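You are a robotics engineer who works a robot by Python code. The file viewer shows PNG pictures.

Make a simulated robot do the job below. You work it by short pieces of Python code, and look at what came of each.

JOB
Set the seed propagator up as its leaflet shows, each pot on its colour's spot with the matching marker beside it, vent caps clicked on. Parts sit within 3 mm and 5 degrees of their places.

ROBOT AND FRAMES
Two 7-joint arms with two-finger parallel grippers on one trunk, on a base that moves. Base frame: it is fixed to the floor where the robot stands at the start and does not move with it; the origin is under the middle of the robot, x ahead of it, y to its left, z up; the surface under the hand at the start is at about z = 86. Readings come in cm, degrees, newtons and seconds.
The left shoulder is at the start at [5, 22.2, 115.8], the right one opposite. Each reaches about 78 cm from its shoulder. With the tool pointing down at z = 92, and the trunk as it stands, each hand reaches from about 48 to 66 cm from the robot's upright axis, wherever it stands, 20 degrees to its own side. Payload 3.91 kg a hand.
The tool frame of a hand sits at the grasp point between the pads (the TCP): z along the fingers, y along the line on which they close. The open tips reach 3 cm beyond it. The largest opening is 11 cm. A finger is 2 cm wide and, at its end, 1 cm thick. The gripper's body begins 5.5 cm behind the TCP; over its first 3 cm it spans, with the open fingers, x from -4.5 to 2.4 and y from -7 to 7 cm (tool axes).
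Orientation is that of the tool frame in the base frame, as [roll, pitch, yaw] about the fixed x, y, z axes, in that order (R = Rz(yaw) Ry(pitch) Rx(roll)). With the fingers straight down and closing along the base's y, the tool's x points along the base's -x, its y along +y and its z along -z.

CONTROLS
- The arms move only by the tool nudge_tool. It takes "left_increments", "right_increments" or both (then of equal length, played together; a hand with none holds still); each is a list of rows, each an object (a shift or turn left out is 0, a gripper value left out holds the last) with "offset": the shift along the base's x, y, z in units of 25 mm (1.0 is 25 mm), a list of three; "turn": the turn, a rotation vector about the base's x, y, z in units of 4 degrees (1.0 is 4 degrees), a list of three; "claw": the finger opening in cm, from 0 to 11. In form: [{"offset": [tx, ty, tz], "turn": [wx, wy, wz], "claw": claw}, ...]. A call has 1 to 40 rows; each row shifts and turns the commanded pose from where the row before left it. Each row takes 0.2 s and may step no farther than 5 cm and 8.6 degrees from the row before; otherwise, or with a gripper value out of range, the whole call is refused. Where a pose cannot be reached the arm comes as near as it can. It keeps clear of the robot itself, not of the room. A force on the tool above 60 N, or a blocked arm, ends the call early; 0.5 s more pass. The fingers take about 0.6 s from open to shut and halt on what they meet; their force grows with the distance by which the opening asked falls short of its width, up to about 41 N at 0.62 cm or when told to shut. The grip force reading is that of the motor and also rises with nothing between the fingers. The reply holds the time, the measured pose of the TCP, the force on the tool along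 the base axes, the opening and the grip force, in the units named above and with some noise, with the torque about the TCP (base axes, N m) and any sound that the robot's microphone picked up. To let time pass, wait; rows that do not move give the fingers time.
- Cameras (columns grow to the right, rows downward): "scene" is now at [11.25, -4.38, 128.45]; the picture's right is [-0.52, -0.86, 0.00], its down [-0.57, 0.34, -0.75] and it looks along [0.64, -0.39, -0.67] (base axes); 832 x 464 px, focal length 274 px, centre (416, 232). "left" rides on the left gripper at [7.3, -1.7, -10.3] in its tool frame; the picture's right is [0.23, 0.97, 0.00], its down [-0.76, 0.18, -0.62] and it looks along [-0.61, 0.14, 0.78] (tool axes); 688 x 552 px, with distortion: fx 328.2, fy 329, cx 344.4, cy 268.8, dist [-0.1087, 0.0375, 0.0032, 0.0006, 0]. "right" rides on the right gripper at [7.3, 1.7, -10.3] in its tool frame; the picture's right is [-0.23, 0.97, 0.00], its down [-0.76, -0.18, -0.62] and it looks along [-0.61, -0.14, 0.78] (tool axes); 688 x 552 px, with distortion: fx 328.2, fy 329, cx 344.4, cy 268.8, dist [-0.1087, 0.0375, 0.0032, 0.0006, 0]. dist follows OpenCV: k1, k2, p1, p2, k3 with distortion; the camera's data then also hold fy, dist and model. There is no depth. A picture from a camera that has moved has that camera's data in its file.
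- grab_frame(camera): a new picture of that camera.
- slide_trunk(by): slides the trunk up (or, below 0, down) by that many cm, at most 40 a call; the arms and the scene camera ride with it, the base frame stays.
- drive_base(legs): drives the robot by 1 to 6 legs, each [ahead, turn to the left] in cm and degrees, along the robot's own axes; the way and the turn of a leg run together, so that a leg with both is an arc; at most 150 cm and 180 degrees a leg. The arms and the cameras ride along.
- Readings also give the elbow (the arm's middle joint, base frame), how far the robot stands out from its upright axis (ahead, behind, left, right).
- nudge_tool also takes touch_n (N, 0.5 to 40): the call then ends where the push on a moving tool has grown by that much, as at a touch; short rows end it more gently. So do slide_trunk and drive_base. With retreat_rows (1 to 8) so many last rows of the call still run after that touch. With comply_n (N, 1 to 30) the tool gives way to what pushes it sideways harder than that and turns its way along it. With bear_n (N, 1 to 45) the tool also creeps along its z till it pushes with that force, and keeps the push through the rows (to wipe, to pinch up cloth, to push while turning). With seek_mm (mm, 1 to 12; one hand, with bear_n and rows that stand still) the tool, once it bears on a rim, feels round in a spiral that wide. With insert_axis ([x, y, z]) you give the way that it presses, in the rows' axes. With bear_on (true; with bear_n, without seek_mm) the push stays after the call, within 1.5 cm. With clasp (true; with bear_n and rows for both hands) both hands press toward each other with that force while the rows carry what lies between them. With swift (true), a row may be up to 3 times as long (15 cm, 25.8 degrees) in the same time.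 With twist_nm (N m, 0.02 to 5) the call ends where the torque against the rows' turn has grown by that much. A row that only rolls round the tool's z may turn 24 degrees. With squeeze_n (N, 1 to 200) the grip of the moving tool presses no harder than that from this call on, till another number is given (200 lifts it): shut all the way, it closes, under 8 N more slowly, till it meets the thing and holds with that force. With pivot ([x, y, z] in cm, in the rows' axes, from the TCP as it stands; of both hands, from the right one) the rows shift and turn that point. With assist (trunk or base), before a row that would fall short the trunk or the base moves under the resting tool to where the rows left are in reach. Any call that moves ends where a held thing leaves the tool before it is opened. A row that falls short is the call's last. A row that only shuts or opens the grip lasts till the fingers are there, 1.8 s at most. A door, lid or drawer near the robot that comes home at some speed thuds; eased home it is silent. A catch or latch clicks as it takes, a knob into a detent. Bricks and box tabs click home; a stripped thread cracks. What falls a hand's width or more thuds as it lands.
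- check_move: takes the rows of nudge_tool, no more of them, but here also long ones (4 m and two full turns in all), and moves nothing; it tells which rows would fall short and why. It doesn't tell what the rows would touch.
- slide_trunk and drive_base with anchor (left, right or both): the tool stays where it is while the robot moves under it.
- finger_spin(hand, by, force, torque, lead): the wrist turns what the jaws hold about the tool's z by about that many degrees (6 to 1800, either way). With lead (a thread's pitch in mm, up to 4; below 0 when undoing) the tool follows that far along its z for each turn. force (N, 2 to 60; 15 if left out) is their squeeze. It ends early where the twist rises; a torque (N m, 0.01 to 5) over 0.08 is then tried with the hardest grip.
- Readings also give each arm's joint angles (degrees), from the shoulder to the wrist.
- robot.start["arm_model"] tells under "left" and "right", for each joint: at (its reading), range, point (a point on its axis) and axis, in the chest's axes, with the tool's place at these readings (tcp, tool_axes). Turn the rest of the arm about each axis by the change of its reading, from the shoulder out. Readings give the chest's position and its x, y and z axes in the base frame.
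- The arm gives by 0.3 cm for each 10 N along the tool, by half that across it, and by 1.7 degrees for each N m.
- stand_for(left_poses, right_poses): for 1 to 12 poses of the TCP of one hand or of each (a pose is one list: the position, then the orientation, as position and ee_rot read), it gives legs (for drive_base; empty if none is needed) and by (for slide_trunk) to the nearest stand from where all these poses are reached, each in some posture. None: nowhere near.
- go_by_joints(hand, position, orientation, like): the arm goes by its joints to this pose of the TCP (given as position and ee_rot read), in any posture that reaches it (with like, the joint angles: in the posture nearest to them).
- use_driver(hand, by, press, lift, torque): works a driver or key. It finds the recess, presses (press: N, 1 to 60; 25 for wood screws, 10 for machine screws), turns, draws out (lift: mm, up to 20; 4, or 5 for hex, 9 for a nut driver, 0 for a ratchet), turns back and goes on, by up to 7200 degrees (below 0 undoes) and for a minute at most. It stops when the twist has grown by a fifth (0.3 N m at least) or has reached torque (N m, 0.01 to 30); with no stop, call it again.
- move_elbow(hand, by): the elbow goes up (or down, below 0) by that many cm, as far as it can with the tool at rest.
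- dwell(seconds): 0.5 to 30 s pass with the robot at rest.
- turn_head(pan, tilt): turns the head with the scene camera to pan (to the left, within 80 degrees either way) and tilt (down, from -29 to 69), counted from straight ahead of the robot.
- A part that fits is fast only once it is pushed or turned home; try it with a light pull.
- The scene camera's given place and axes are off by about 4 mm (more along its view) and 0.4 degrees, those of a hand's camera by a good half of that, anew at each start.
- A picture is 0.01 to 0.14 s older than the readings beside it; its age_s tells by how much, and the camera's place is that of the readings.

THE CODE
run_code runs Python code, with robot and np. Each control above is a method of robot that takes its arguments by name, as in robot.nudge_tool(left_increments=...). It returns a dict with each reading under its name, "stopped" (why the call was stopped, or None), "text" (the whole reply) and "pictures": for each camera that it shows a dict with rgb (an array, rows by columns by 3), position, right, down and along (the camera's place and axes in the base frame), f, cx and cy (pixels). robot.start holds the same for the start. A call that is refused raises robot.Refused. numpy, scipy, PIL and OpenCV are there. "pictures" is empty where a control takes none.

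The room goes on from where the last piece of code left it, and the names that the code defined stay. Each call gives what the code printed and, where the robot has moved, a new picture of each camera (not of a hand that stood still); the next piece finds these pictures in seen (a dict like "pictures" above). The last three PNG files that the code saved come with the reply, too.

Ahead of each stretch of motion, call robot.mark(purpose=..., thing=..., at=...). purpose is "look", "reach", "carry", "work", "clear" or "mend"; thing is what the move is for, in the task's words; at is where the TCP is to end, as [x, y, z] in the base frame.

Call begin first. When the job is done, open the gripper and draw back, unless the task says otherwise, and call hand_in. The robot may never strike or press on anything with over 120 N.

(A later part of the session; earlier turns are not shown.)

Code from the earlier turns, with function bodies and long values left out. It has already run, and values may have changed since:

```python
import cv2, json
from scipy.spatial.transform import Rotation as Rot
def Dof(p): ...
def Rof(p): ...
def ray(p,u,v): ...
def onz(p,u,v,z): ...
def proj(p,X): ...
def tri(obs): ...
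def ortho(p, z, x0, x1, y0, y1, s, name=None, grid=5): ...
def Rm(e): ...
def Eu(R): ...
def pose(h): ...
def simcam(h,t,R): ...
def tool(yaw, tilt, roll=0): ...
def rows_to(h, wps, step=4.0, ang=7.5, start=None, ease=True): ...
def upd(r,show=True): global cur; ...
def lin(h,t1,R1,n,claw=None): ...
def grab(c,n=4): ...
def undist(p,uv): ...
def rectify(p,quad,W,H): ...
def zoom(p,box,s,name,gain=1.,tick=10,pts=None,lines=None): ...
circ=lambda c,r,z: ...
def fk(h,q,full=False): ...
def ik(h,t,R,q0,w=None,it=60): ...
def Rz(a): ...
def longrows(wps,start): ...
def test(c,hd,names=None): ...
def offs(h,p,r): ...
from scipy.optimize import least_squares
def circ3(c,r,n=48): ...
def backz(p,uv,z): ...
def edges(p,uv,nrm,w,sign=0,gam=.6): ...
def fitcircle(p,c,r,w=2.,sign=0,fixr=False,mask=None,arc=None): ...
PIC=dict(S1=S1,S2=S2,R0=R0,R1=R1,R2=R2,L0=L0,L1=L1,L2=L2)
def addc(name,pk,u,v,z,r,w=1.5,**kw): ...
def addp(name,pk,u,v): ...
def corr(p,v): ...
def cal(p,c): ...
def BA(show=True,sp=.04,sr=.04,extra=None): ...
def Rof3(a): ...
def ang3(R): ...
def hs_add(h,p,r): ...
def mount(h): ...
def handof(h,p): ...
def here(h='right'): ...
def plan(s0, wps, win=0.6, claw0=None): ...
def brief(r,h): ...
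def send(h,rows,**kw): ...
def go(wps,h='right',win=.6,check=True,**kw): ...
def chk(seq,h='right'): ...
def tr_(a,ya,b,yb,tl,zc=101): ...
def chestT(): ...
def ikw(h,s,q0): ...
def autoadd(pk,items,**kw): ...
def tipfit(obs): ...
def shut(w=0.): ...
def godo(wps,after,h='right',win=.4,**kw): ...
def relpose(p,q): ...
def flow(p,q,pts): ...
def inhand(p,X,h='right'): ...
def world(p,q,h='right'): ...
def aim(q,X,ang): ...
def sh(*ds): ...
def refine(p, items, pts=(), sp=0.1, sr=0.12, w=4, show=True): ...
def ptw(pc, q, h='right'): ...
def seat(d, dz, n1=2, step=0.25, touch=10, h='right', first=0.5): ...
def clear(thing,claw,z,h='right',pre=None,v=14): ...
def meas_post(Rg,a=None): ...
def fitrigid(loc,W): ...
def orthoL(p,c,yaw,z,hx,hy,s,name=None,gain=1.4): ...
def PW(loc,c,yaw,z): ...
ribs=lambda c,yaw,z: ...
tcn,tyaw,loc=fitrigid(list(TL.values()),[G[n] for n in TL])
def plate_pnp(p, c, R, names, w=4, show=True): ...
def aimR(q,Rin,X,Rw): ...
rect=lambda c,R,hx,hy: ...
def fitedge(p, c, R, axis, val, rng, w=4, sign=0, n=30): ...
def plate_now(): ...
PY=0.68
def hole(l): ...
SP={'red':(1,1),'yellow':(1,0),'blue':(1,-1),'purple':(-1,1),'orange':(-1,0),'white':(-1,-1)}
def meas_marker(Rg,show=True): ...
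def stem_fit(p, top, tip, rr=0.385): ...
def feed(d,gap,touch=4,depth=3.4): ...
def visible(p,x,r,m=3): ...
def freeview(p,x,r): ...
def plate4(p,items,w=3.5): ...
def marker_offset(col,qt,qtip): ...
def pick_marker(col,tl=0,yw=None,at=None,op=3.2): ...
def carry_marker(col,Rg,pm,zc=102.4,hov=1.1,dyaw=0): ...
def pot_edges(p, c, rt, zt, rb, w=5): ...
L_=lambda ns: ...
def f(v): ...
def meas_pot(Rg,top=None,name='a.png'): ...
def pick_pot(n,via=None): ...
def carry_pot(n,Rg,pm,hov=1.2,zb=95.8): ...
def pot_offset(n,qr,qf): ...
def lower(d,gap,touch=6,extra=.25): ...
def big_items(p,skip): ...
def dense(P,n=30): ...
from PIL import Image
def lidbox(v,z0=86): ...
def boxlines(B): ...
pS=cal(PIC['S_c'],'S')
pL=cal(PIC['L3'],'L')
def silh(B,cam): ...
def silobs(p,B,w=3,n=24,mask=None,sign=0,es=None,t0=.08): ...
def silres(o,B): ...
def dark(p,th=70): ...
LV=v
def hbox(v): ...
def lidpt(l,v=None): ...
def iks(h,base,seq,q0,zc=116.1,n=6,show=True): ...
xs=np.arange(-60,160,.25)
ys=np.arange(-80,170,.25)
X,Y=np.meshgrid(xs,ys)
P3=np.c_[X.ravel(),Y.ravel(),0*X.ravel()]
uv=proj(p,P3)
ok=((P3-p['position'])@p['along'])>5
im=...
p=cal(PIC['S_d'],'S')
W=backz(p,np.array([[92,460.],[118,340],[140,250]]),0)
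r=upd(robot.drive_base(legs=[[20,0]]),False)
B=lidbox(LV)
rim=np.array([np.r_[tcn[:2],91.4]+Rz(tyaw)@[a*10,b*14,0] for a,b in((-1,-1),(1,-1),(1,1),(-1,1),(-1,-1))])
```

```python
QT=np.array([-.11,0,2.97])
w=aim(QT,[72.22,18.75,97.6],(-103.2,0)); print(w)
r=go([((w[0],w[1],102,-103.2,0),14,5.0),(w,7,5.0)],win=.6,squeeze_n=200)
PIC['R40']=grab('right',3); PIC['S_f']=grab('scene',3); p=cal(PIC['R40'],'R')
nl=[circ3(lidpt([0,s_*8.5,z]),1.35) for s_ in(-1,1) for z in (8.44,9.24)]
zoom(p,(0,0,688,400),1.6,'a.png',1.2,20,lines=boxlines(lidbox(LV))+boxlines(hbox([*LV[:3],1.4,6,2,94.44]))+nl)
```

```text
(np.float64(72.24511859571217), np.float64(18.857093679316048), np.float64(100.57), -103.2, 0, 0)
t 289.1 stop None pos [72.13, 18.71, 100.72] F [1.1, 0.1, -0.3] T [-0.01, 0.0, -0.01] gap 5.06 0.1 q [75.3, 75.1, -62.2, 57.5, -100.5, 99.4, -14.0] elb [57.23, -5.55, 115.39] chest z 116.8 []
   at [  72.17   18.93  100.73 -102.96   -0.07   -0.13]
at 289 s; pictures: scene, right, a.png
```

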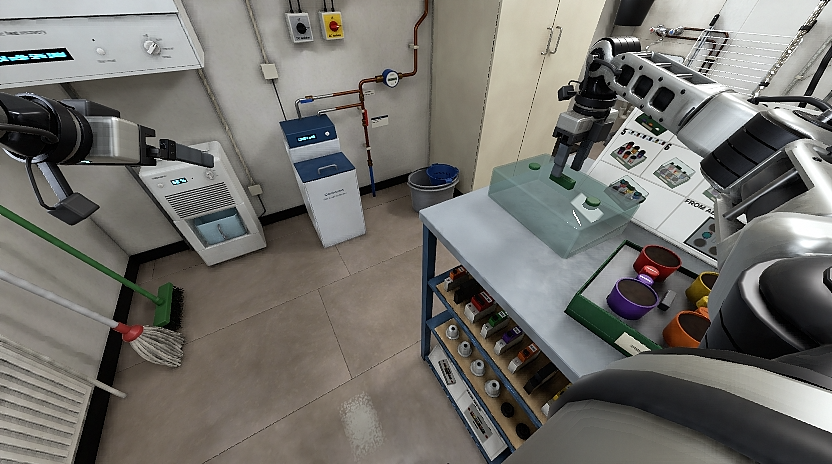

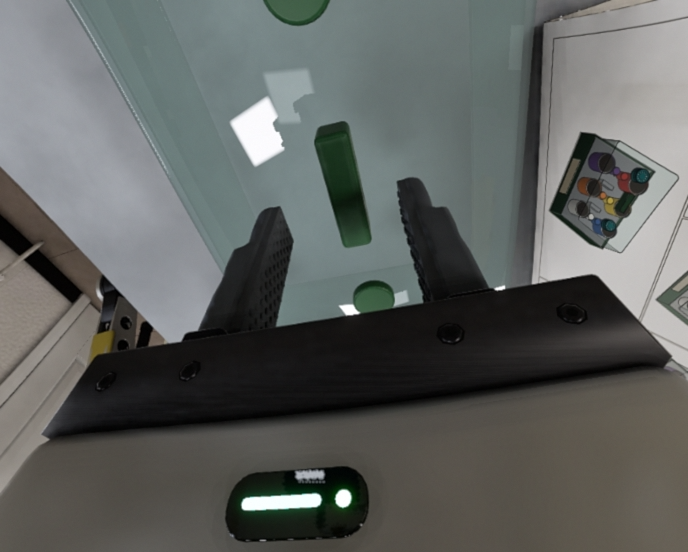

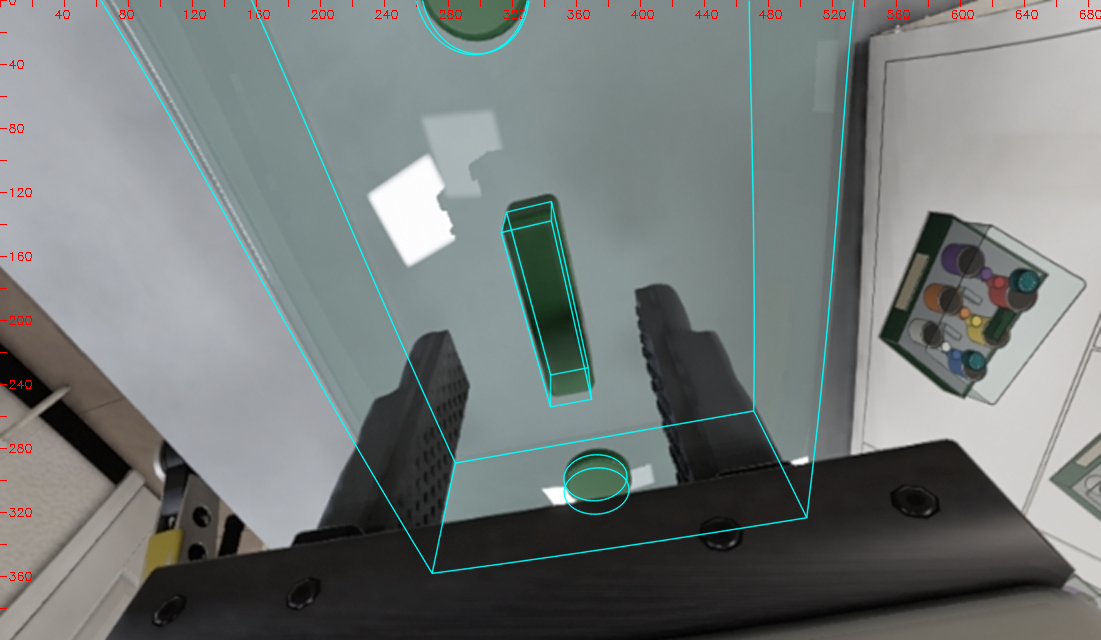

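```python
def circobs(p,c,r,w=3,sign=1,arc=None,mask=None,n=48):
    A=np.arange(n)*2*np.pi/n; U=np.c_[np.cos(A),np.sin(A),0*A]; uv=proj(p,c+r*U); t=np.roll(uv,-1,0)-np.roll(uv,1,0); nr=np.c_[t[:,1],-t[:,0]]; nr/=np.linalg.norm(nr,axis=1)[:,None]; nr*=np.sign(((uv-uv.mean(0))*nr).sum(1))[:,None]
    E,g=edges(p,uv,nr,w,sign); ok=g>.03
    if arc is not None: ok&=np.cos(A-np.radians(arc[0]))>np.cos(np.radians(arc[1]))
    if mask is not None: ok&=mask(E)
    return p,U[ok],E[ok],nr[ok]
def circres(o,c,r): p,U,E,nr=o; return ((proj(p,c+r*U)-E)*nr).sum(1)
# x,y,yaw,ztop,handle w,l,h, neck r,h,dist, lid width
u=np.array([72.25,18.95,-13.2,94.44,1.55,6,2,1.33,.8,8.5,18.56])
def LM(u):
    c=np.array([u[0],u[1],u[3]]); R=Rz(u[2])
    return lidbox([u[0],u[1],u[2],u[10],26.5,8.44],u[3]-8.44),lidbox([u[0],u[1],u[2],u[4],u[5],u[6]],u[3]),[c+R@[0,s*u[9],0] for s in(1,-1)]
for w in (4,2.5,1.5):
    Bl,Bh,N=LM(u); dk=dark(p,45)
    o1=silobs(p,Bl,w,n=40,es=[(7,4),(5,6)],mask=lambda E:E[:,1]<240); o2=silobs(p,Bh,w,n=12,sign=1,t0=.25)
    o3=[(0,1,circobs(p,N[0]+[0,0,u[8]],u[7],w,arc=(-103,60))),(1,0,circobs(p,N[1],u[7],w,arc=(77,60))),(1,1,circobs(p,N[1]+[0,0,u[8]],u[7],w,arc=(-13,25))),(1,1,circobs(p,N[1]+[0,0,u[8]],u[7],w,arc=(167,25)))]
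    def f(u):
        Bl,Bh,N=LM(u)
        return np.concatenate([silres(o,Bl) for o in o1]+[silres(o,Bh) for o in o2]+[circres(o,N[i]+[0,0,k*u[8]],u[7]) for i,k,o in o3]+[[(u[3]-94.44)*8,(u[6]-2)*8,(u[8]-.8)*8,(u[9]-8.5)*3]])
    s=least_squares(f,u,loss='cauchy',f_scale=.6); u=s.x; print(u,np.median(abs(s.fun)))
Bl,Bh,N=LM(u); U40=u.copy()
zoom(p,(240,0,440,330),3,'a.png',1.3,20,lines=boxlines(Bh)+[circ3(n+[0,0,k*u[8]],u[7]) for n in N for k in(0,1)])
print(world(PIC['R40'],QT))
```

```text
[ 72.35  18.91 -13.18  94.44   1.5    5.91   1.96   1.36   0.56   8.5   18.58] 0.12859006509416035
[ 72.36  18.92 -13.2   94.44   1.47   5.88   1.99   1.39   0.52   8.52  18.56] 0.19328358267025436
[ 72.35  18.92 -13.16  94.44   1.47   5.89   1.99   1.39   0.5    8.53  18.57] 0.183237605814755
[72.14 18.83 97.76]
at 289 s; pictures: a.png
```

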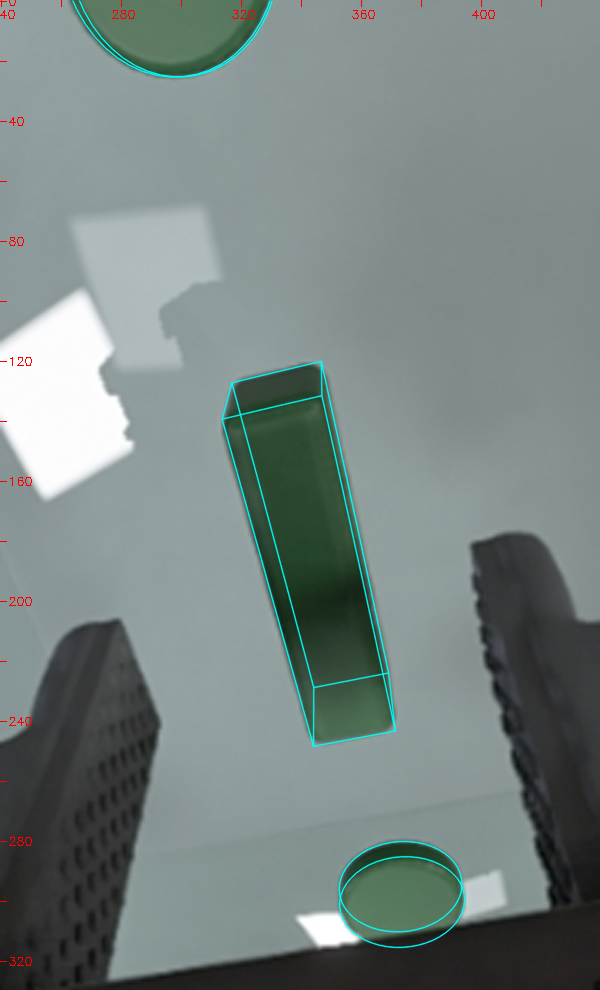

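```python
robot.mark(purpose='reach',thing='lid',at=[72.38,19.02,97.72])
rows=sh((.1,.05,-.5),(.1,.04,-.5),(0,0,-.5),(0,0,-.5),(0,0,-.5),(0,0,-.3),(0,0,-.2))
for r_ in rows: r_['claw']=3.5
r=send('right',rows,touch_n=6)
assert r['stopped'] is None
r=send('right',shut(),squeeze_n=38)
PIC['R41']=grab('right',3); p=cal(PIC['R41'],'R'); print(world(PIC['R41'],QT))
Bl,Bh,N=LM(u)
zoom(p,(0,0,688,400),1.6,'a.png',1.2,20,lines=boxlines(Bl)+boxlines(Bh)+[circ3(n+[0,0,k*u[8]],u[7]) for n in N for k in(0,1)])
```

```text
t 290.9 stop None pos [72.24, 18.86, 97.63] F [-1.0, -0.5, 0.4] T [-0.04, -0.04, -0.02] gap 3.47 0.1 q [71.2, 74.9, -63.0, 56.6, -98.8, 94.6, -14.0] elb [57.39, -6.07, 114.31] chest z 116.8 []
   at [  72.42   18.92   97.47 -103.38   -0.03   -0.14]
t 291.5 stop None pos [72.33, 18.9, 97.71] F [1.0, 0.5, 1.1] T [0.01, 0.03, 0.0] gap 1.57 41.2 q [71.3, 74.9, -62.9, 56.6, -98.8, 94.7, -14.1] elb [57.64, -5.6, 114.6] chest z 116.8 []
   at [  72.49   19.     97.57 -103.42   -0.08   -0.05]
[72.46 18.9  94.6 ]
at 292 s; pictures: scene, right, a.png
```

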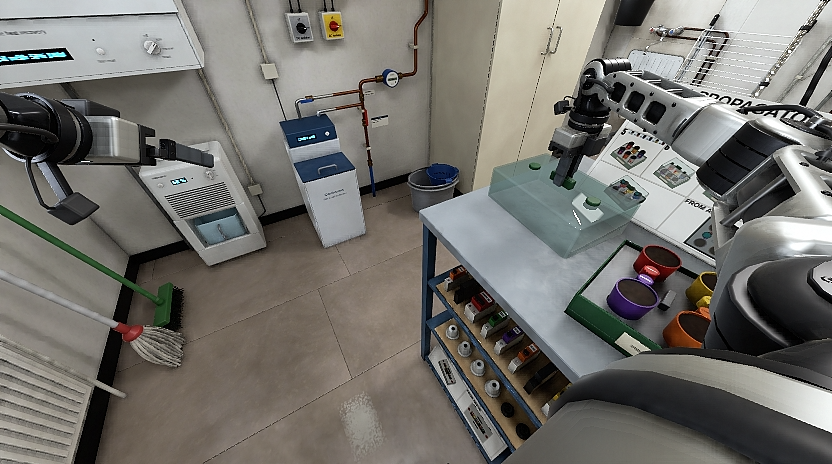

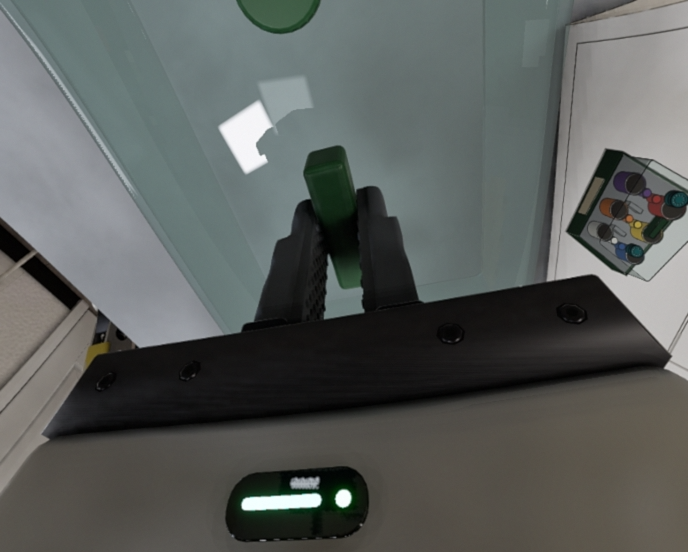

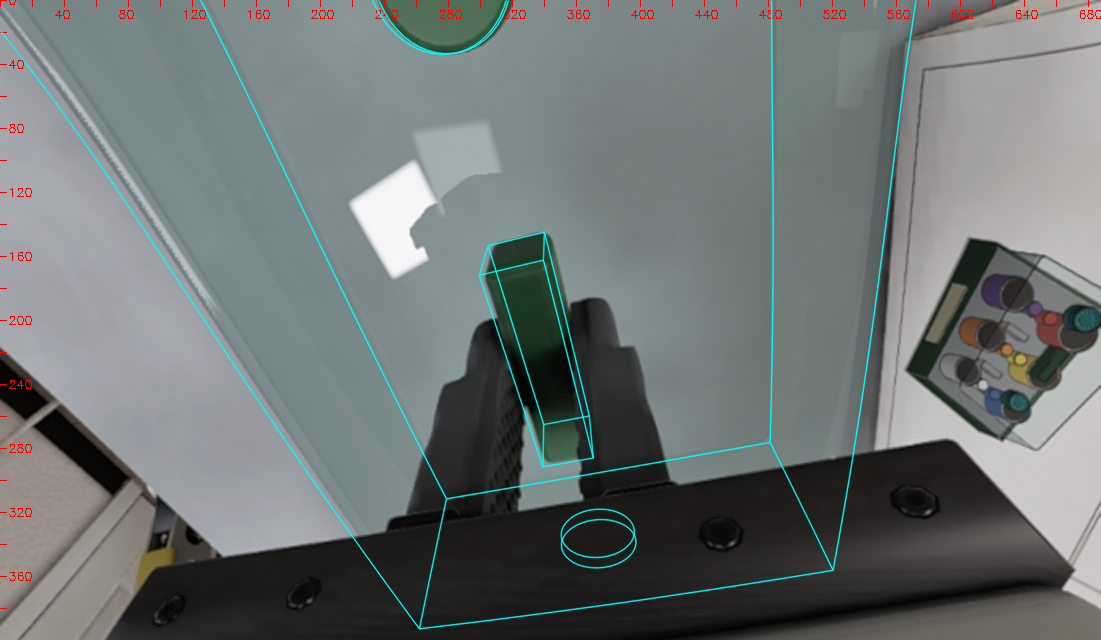

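```python
def fitlid(p,u0,show=True):
    u=np.array(u0,float)
    for w in (6,3,1.5):
        Bl,Bh,N=LM(u); yw=u[2]
        o1=silobs(p,Bl,w,n=50,es=[(7,4),(5,6)],mask=lambda E:E[:,1]<270)
        o2=silobs(p,Bh,w,n=40,sign=1,t0=.05,es=[(6,7),(2,3),(5,6),(7,4)][1:],mask=lambda E:E[:,1]<184)
        o3=circobs(p,N[0]+[0,0,u[8]],u[7],w,arc=(yw-90,60))
        def f(v):
            Bl,Bh,N=LM(np.r_[v,u[4:]])
            return np.concatenate([silres(o,Bl) for o in o1]+[silres(o,Bh)*.5 for o in o2]+[circres(o3,N[0]+[0,0,u[8]],u[7])*1.5])
        s=least_squares(f,u[:4],loss='cauchy',f_scale=.6); u[:4]=s.x
    if show: print(u[:4],np.median(abs(s.fun)),[len(o[2]) for o in o1+o2])
    return u
U41=fitlid(p,u)
Bl,Bh,N=LM(U41)
zoom(p,(0,0,688,400),1.6,'a.png',1.2,20,lines=boxlines(Bl)+boxlines(Bh)+[circ3(n+[0,0,k*u[8]],u[7]) for n in N for k in(0,1)])
qL=inhand(PIC['R41'],[U41[0],U41[1],U41[3]-8.44]); RL=handof('right',PIC['R41'])[1].T@Rz(U41[2]); print(qL)
TC=np.array([58.66,-12.36]); hd=np.radians(82.6)
w=aimR(qL,RL,[*(TC+25*np.array([np.cos(hd),np.sin(hd)])),96.6],Rz(.7)); print(w)
s=here(); print(chk([(s[0],s[1],s[2]+7,*s[3:]),w]))
```

```text
[ 72.46  18.86 -13.1   94.29] 0.09263514059381639 [24, 24, 38, 5]
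[-0.16  0.02 11.72]
(np.float64(61.87140247715407), np.float64(12.57386175696547), np.float64(108.31827396757402), np.float64(-89.61701624518172), np.float64(-0.08276842994168088), np.float64(-0.05334450043140675))
every row is in reach
at 292 s; pictures: scene, a.png
```

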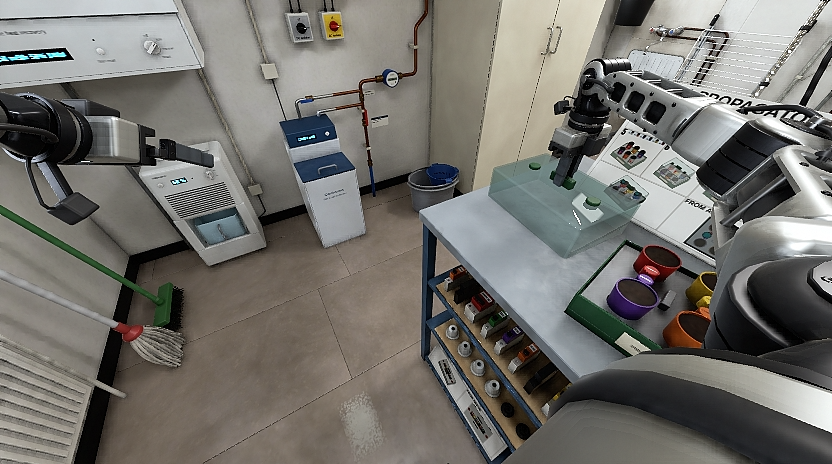

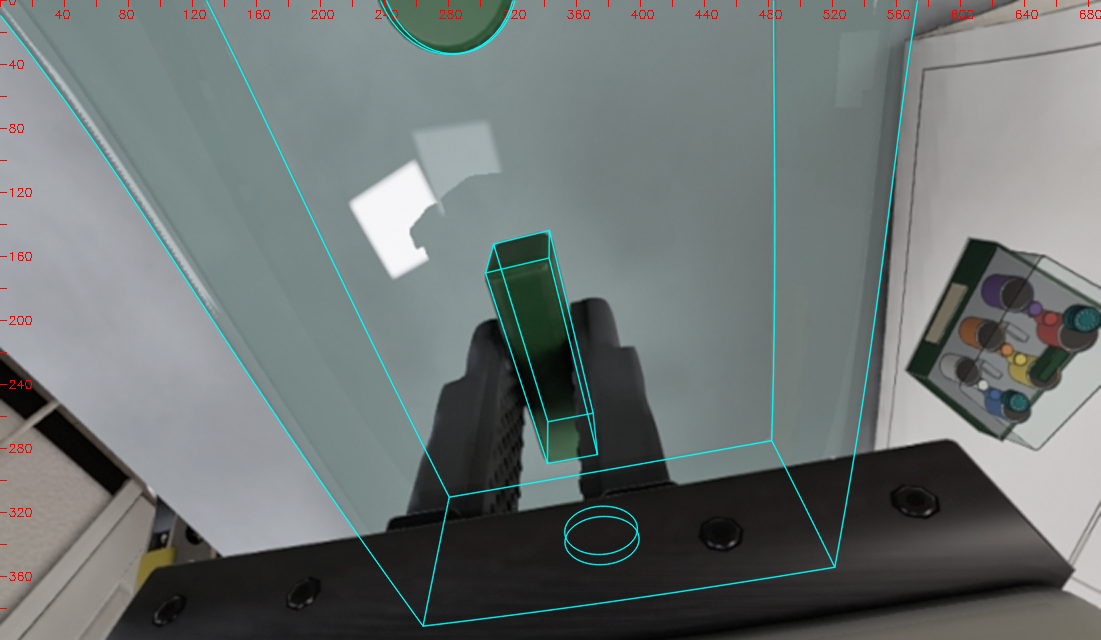

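```python
robot.mark(purpose='carry',thing='lid onto the tray',at=[58.66,-12.2,102.3])
r=go([((s[0],s[1],s[2]+7,*s[3:]),8),(w,11)],win=.7)
PIC['R42']=grab('right',3); PIC['S_g']=grab('scene',3); p=cal(PIC['R42'],'R')
def lidworld(pic):
    c=world(pic,qL); R=handof('right',pic)[1]@RL; return c,R
def lidB(c,R): return np.array([c+R@[sx*9.28,sy*13.25,z] for z in(0,8.44) for sx,sy in((-1,-1),(1,-1),(1,1),(-1,1))])
c,R=lidworld(PIC['R42']); print(c,Rot.from_matrix(R).as_euler('ZYX',degrees=True))
zoom(p,(0,0,688,400),1.6,'a.png',1.2,20,lines=boxlines(lidB(c,R))+[circ3(c+R@[0,8.53,8.94],1.39)])
zoom(cal(PIC['S_g'],'S'),(430,110,760,400),3,'b.png',1.2,20,lines=boxlines(lidB(c,R)))
```

```text
t 295.3 stop None pos [61.5, 12.48, 108.18] F [-0.1, 0.9, -2.8] T [0.02, -0.03, 0.02] gap 1.57 41.2 q [76.9, 92.3, -57.6, 95.6, -87.5, 109.4, -4.2] elb [57.76, -14.65, 117.54] chest z 116.8 []
   at [ 61.59  12.53 108.25 -89.43   0.24  -0.14]
[61.58 12.33 96.53] [ 0.89  0.09 -0.33]
at 295 s; pictures: scene, right, a.png, b.png
```

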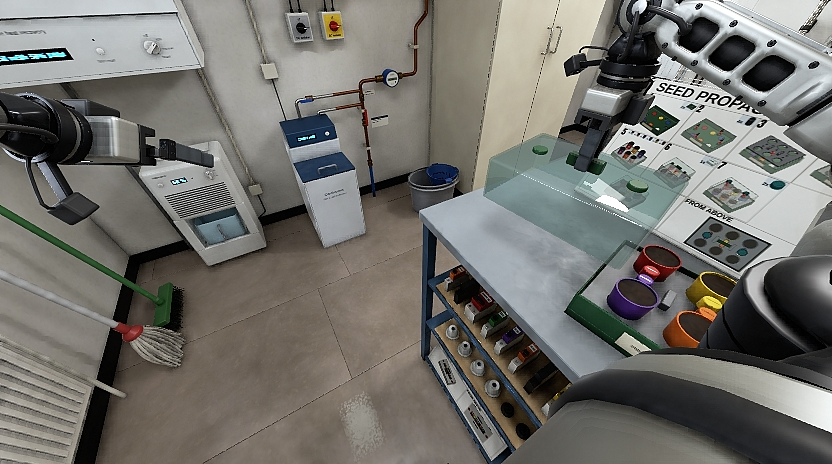

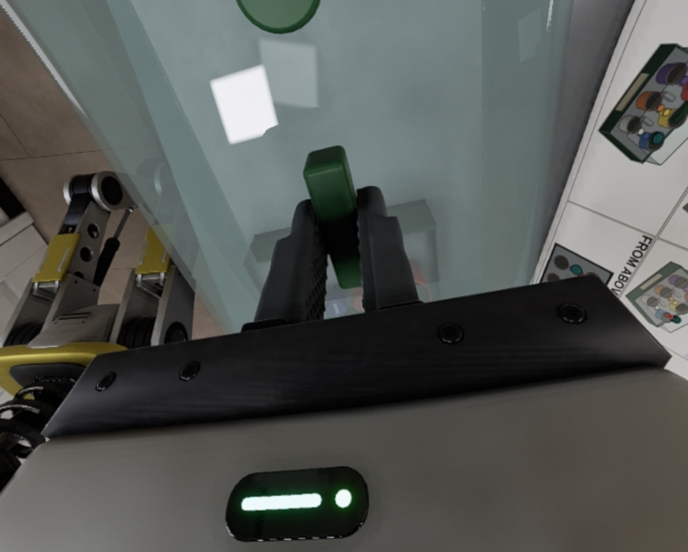

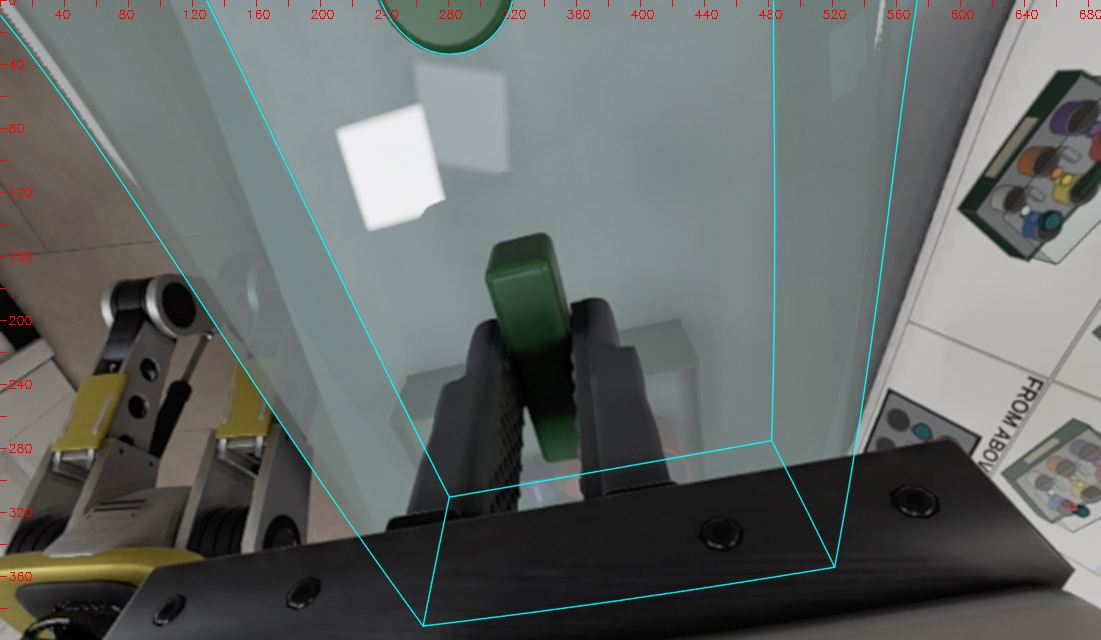

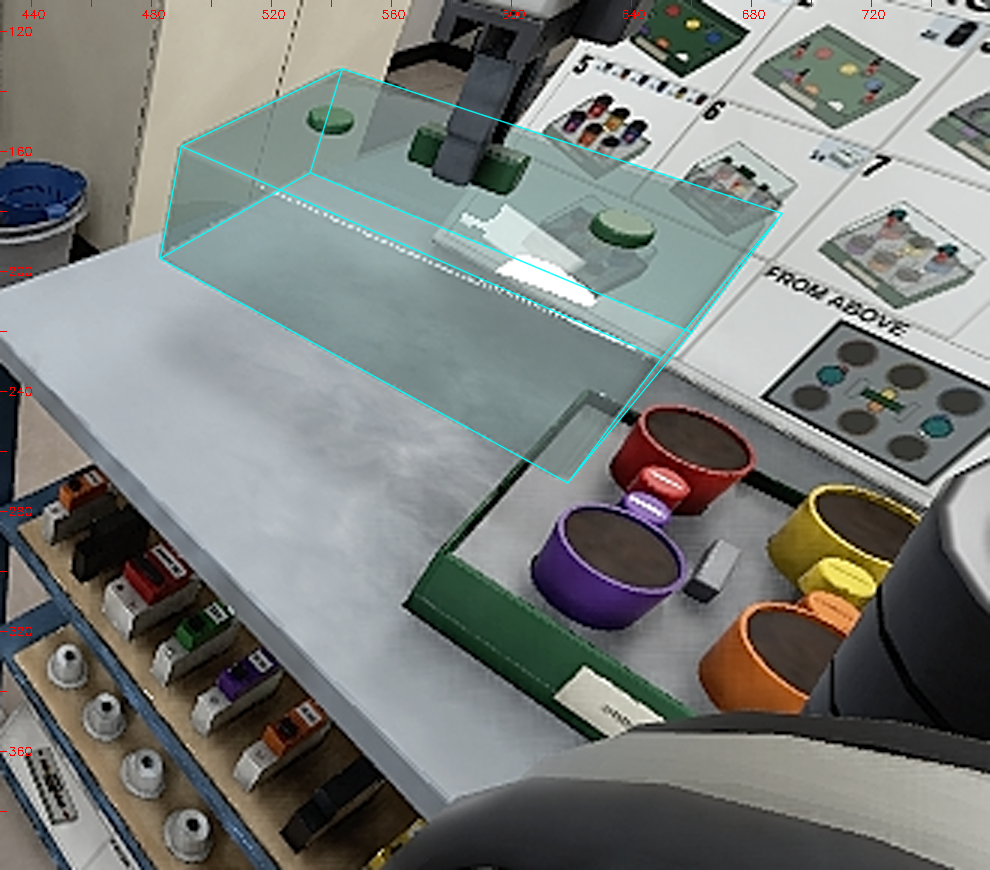

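```python
r=upd(robot.drive_base(legs=[[-25,0]]),False); print(r['stopped'],r['robot x, y, heading'],r['right_position'],r['right_contact_force'],r['right_finger_gap'])
PIC['R43']=grab('right',4); PIC['S_h']=grab('scene',4); p=cal(PIC['R43'],'R')
c,R=lidworld(PIC['R43']); print(c,Rot.from_matrix(R).as_euler('ZYX',degrees=True))
zoom(p,(0,0,688,400),1.6,'a.png',1.0,20,lines=boxlines(lidB(c,R))+[dense(rim)])
zoom(cal(PIC['S_h'],'S'),(430,110,760,400),3,'b.png',1.2,20,lines=boxlines(lidB(c,R))+[dense(rim)])
```

```text
None [1.85, -37.73, 82.4] [58.18, -11.78, 108.33] [0.5, 0.8, -3.1] 1.57
[ 58.4  -11.88  96.54] [ 0.84 -0.25 -0.08]
at 297 s; pictures: scene, right, left, a.png, b.png
```

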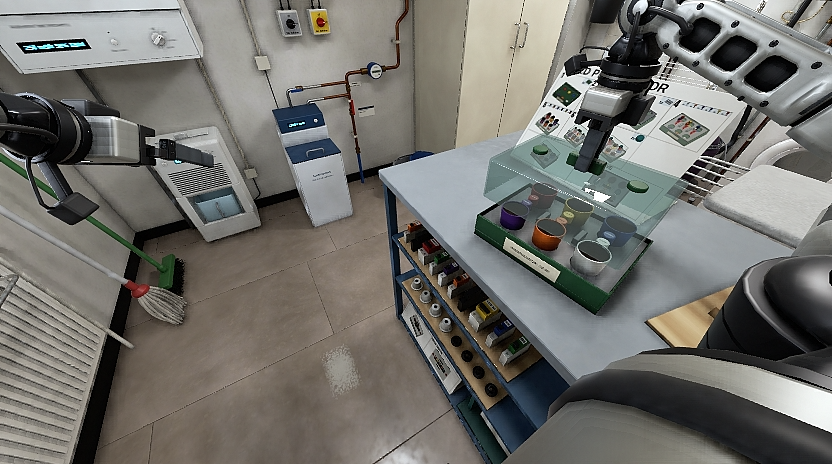

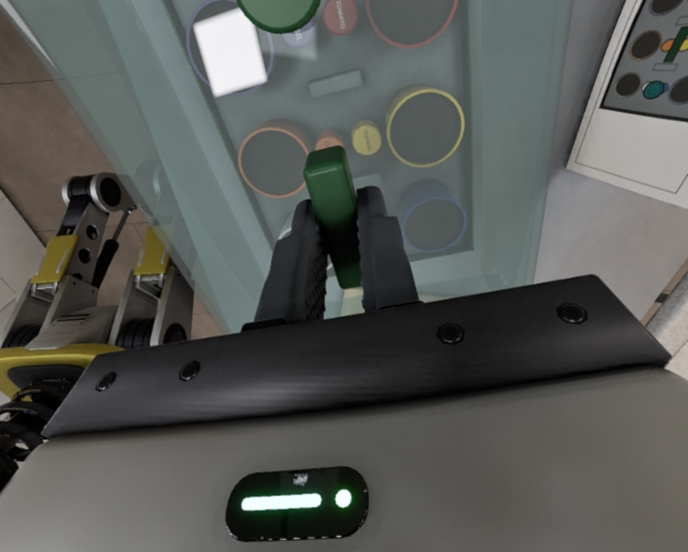

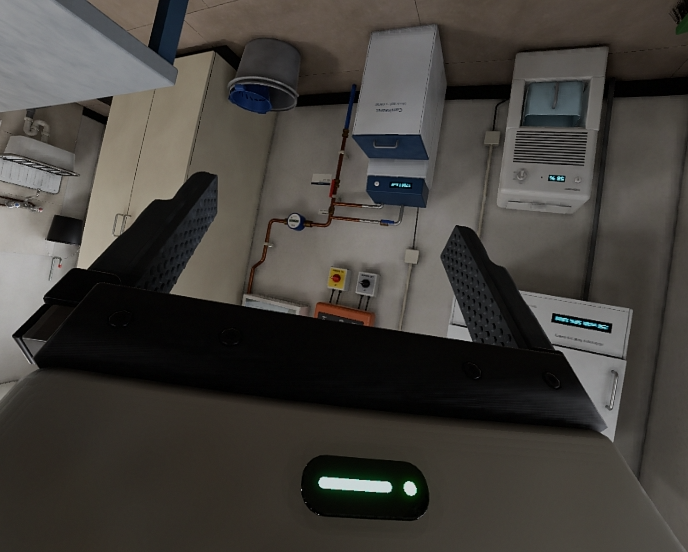

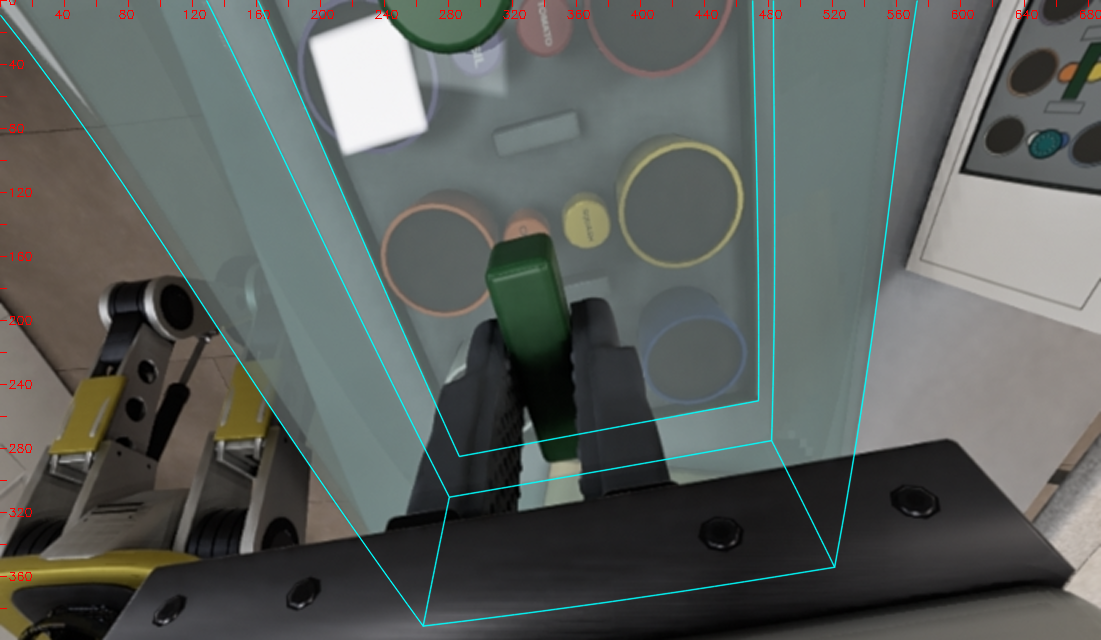

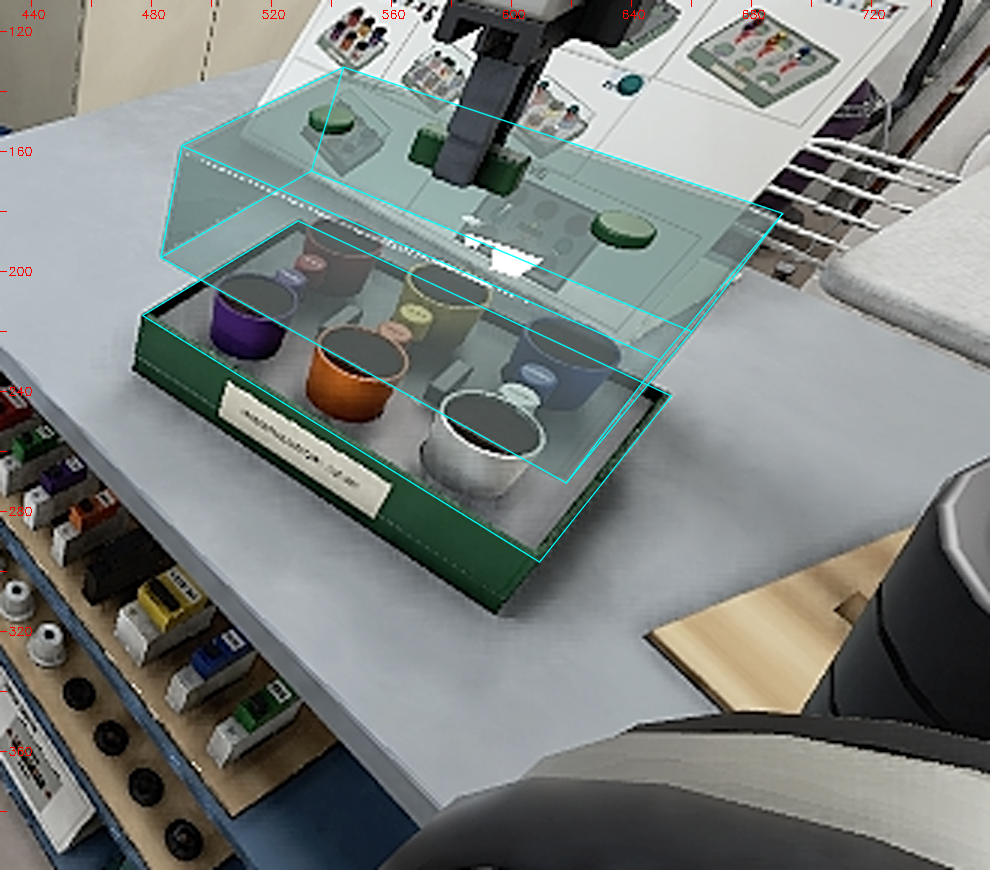

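```python
def enh(p,box,s,name,lo,hi,**kw):
    q=dict(p); q['rgb']=(np.clip((p['rgb'].astype(float)-lo)/(hi-lo),0,1)*255).astype(np.uint8); return zoom(q,box,s,name,1.0,20,**kw)
print(tcn,tyaw)
for n_ in ('yellow','orange','red','blue','purple'):
    X=hole((5.6*SP[n_][0],8*SP[n_][1])); X[2]=94.47
    try: 
        f_=fitcircle(p,X,2.5,2.5,fixr=True,sign=1); print(n_,f_[0]-X,f_[2:])
    except Exception as e: print(n_,e)
for n_ in ('yellow','red'):
    X=hole((1.4*SP[n_][0],8*SP[n_][1])); X[2]=94.05; f_=fitcircle(p,X,1.1,3,fixr=False); print('marker',n_,f_[0]-X,f_[1:])
ct=np.r_[tcn[:2],91.3]
print('far edge',fitedge(p,ct,Rz(tyaw),0,10,(-12,7),4,1),'near edge',fitedge(p,ct,Rz(tyaw),0,-10,(-4,7),4,1),'right end',fitedge(p,ct,Rz(tyaw),1,-14,(5,9),4,1))
enh(p,(140,0,520,300),3,'a.png',85,150)
enh(p,(140,0,520,300),3,'b.png',85,150,lines=[dense(rim)]+[circ3(np.r_[hole((5.6*a,8*b))[:2],94.47],2.75) for a,b in SP.values()])
```

```text
[ 58.63 -12.36] 0.710213151698947
yellow [-0.01 -0.06  0.  ] (0.4255777513129949, 55)
orange [-0.14 -0.01  0.  ] (0.27311136678734177, 49)
red [-0.01 -0.09  0.  ] (0.23342178354180862, 29)
blue [-0.01 -0.19  0.  ] (0.3036564454774156, 60)
purple [-0.21 -0.07  0.  ] (0.2778242547786115, 20)
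marker yellow [-0.04 -0.02  0.  ] (np.float64(1.076023157198377), 0.14470054933116697, 59)
marker red [-0.07 -0.05  0.  ] (np.float64(0.9835026640846124), 0.19252079604219213, 34)
far edge (9.925, -0.09, 29) near edge (-10.058, -0.12, 30) right end (-14.024, 0.03, 30)
at 297 s; pictures: a.png, b.png
```

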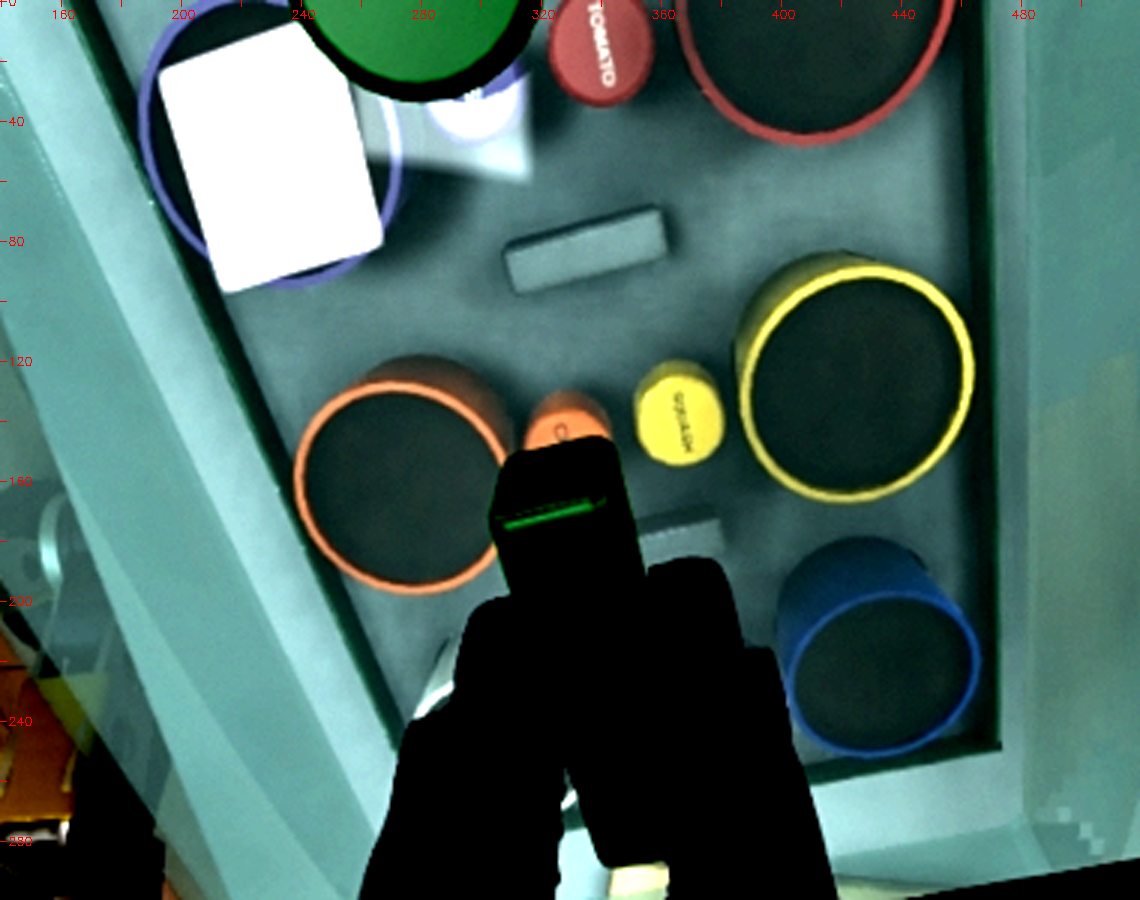

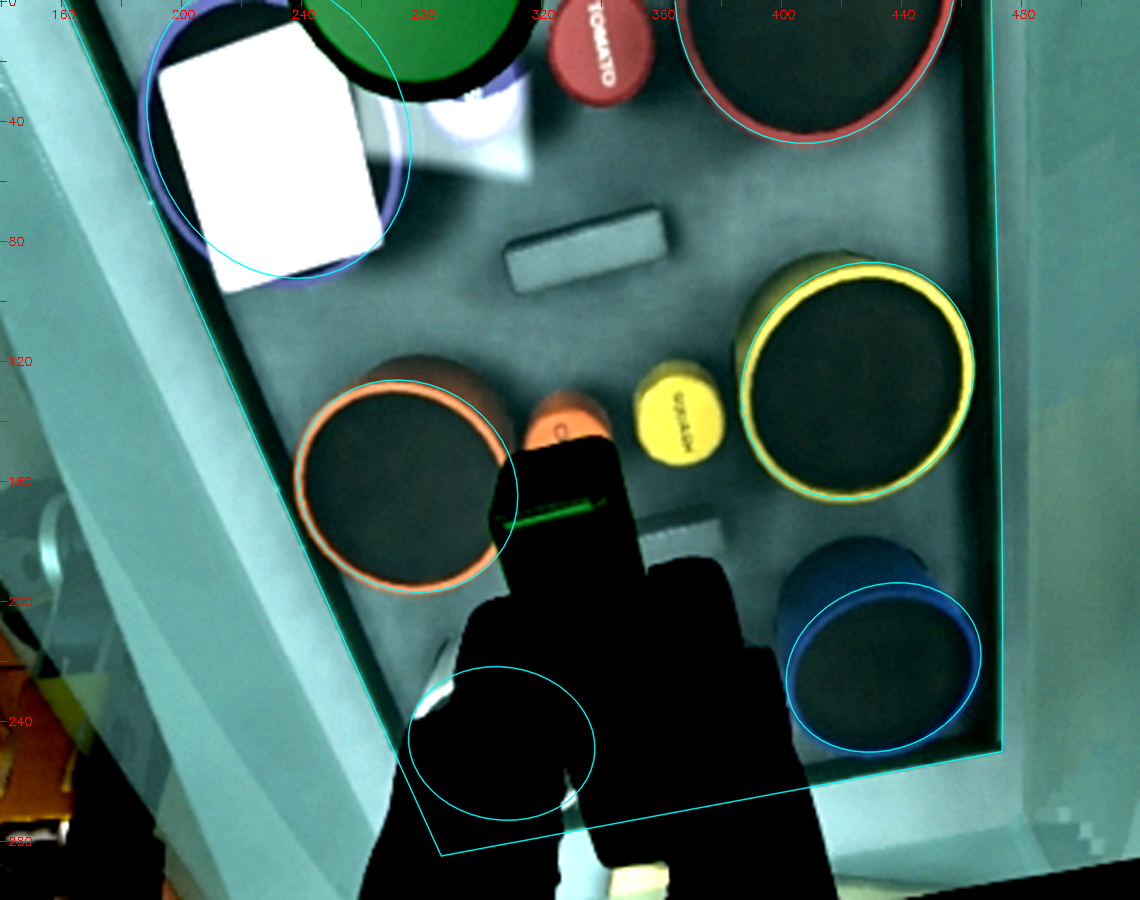

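```python
rows=sh(*[(.19/3,-.5/3,-.45)]*3)+sh(*[(0,0,-.48)]*6)+sh((0,0,-.3))
r=send('right',rows,touch_n=4)
PIC['R44']=grab('right',4); PIC['S_i']=grab('scene',4); p=cal(PIC['R44'],'R')
c,R=lidworld(PIC['R44']); print(c,Rot.from_matrix(R).as_euler('ZYX',degrees=True))
def trayfit(p):
    for n_ in ('yellow','orange','red','blue'):
        X=hole((5.6*SP[n_][0],8*SP[n_][1])); X[2]=94.47
        try: f_=fitcircle(p,X,2.5,2.5,fixr=True,sign=1); print(n_,f_[0]-X,f_[2:])
        except Exception as e: print(n_,e)
    X=hole((1.4,0)); X[2]=94.05; f_=fitcircle(p,X,1.1,3,fixr=False); print('marker',f_[0]-X,f_[1:])
trayfit(p)
enh(p,(100,0,540,320),2.5,'a.png',75,150,lines=[dense(rim),dense(lidB(c,R)[[0,1,2,3,0]])])
enh(p,(100,0,540,320),2.5,'c.png',75,150)
zoom(cal(PIC['S_i'],'S'),(465,140,685,320),5,'b.png',1.2,20,lines=boxlines(lidB(c,R))+[dense(rim)])
```

```text
t 300.3 stop None pos [58.36, -12.27, 103.78] F [-0.3, 0.9, -3.3] T [-0.01, 0.03, -0.01] gap 1.57 40.9 q [72.2, 96.1, -62.6, 98.7, -86.9, 99.2, -4.8] elb [54.09, -40.26, 118.02] chest z 116.82 []
   at [ 58.52 -12.26 103.66 -89.47  -0.01   0.17]
[ 58.58 -12.42  91.94] [ 0.84 -0.23 -0.08]
yellow [-0.02 -0.08  0.  ] (0.30797709352230623, 60)
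orange [-0.01 -0.01  0.  ] (0.297980368376607, 60)
red [-0.01 -0.13  0.  ] (0.11750286238377848, 23)
blue [-0.02 -0.13  0.  ] (0.1709077590609615, 60)
marker [-0.01 -0.02  0.  ] (np.float64(1.074991599415131), 0.10978594790597883, 53)
at 300 s; pictures: scene, right, a.png, c.png, b.png
```

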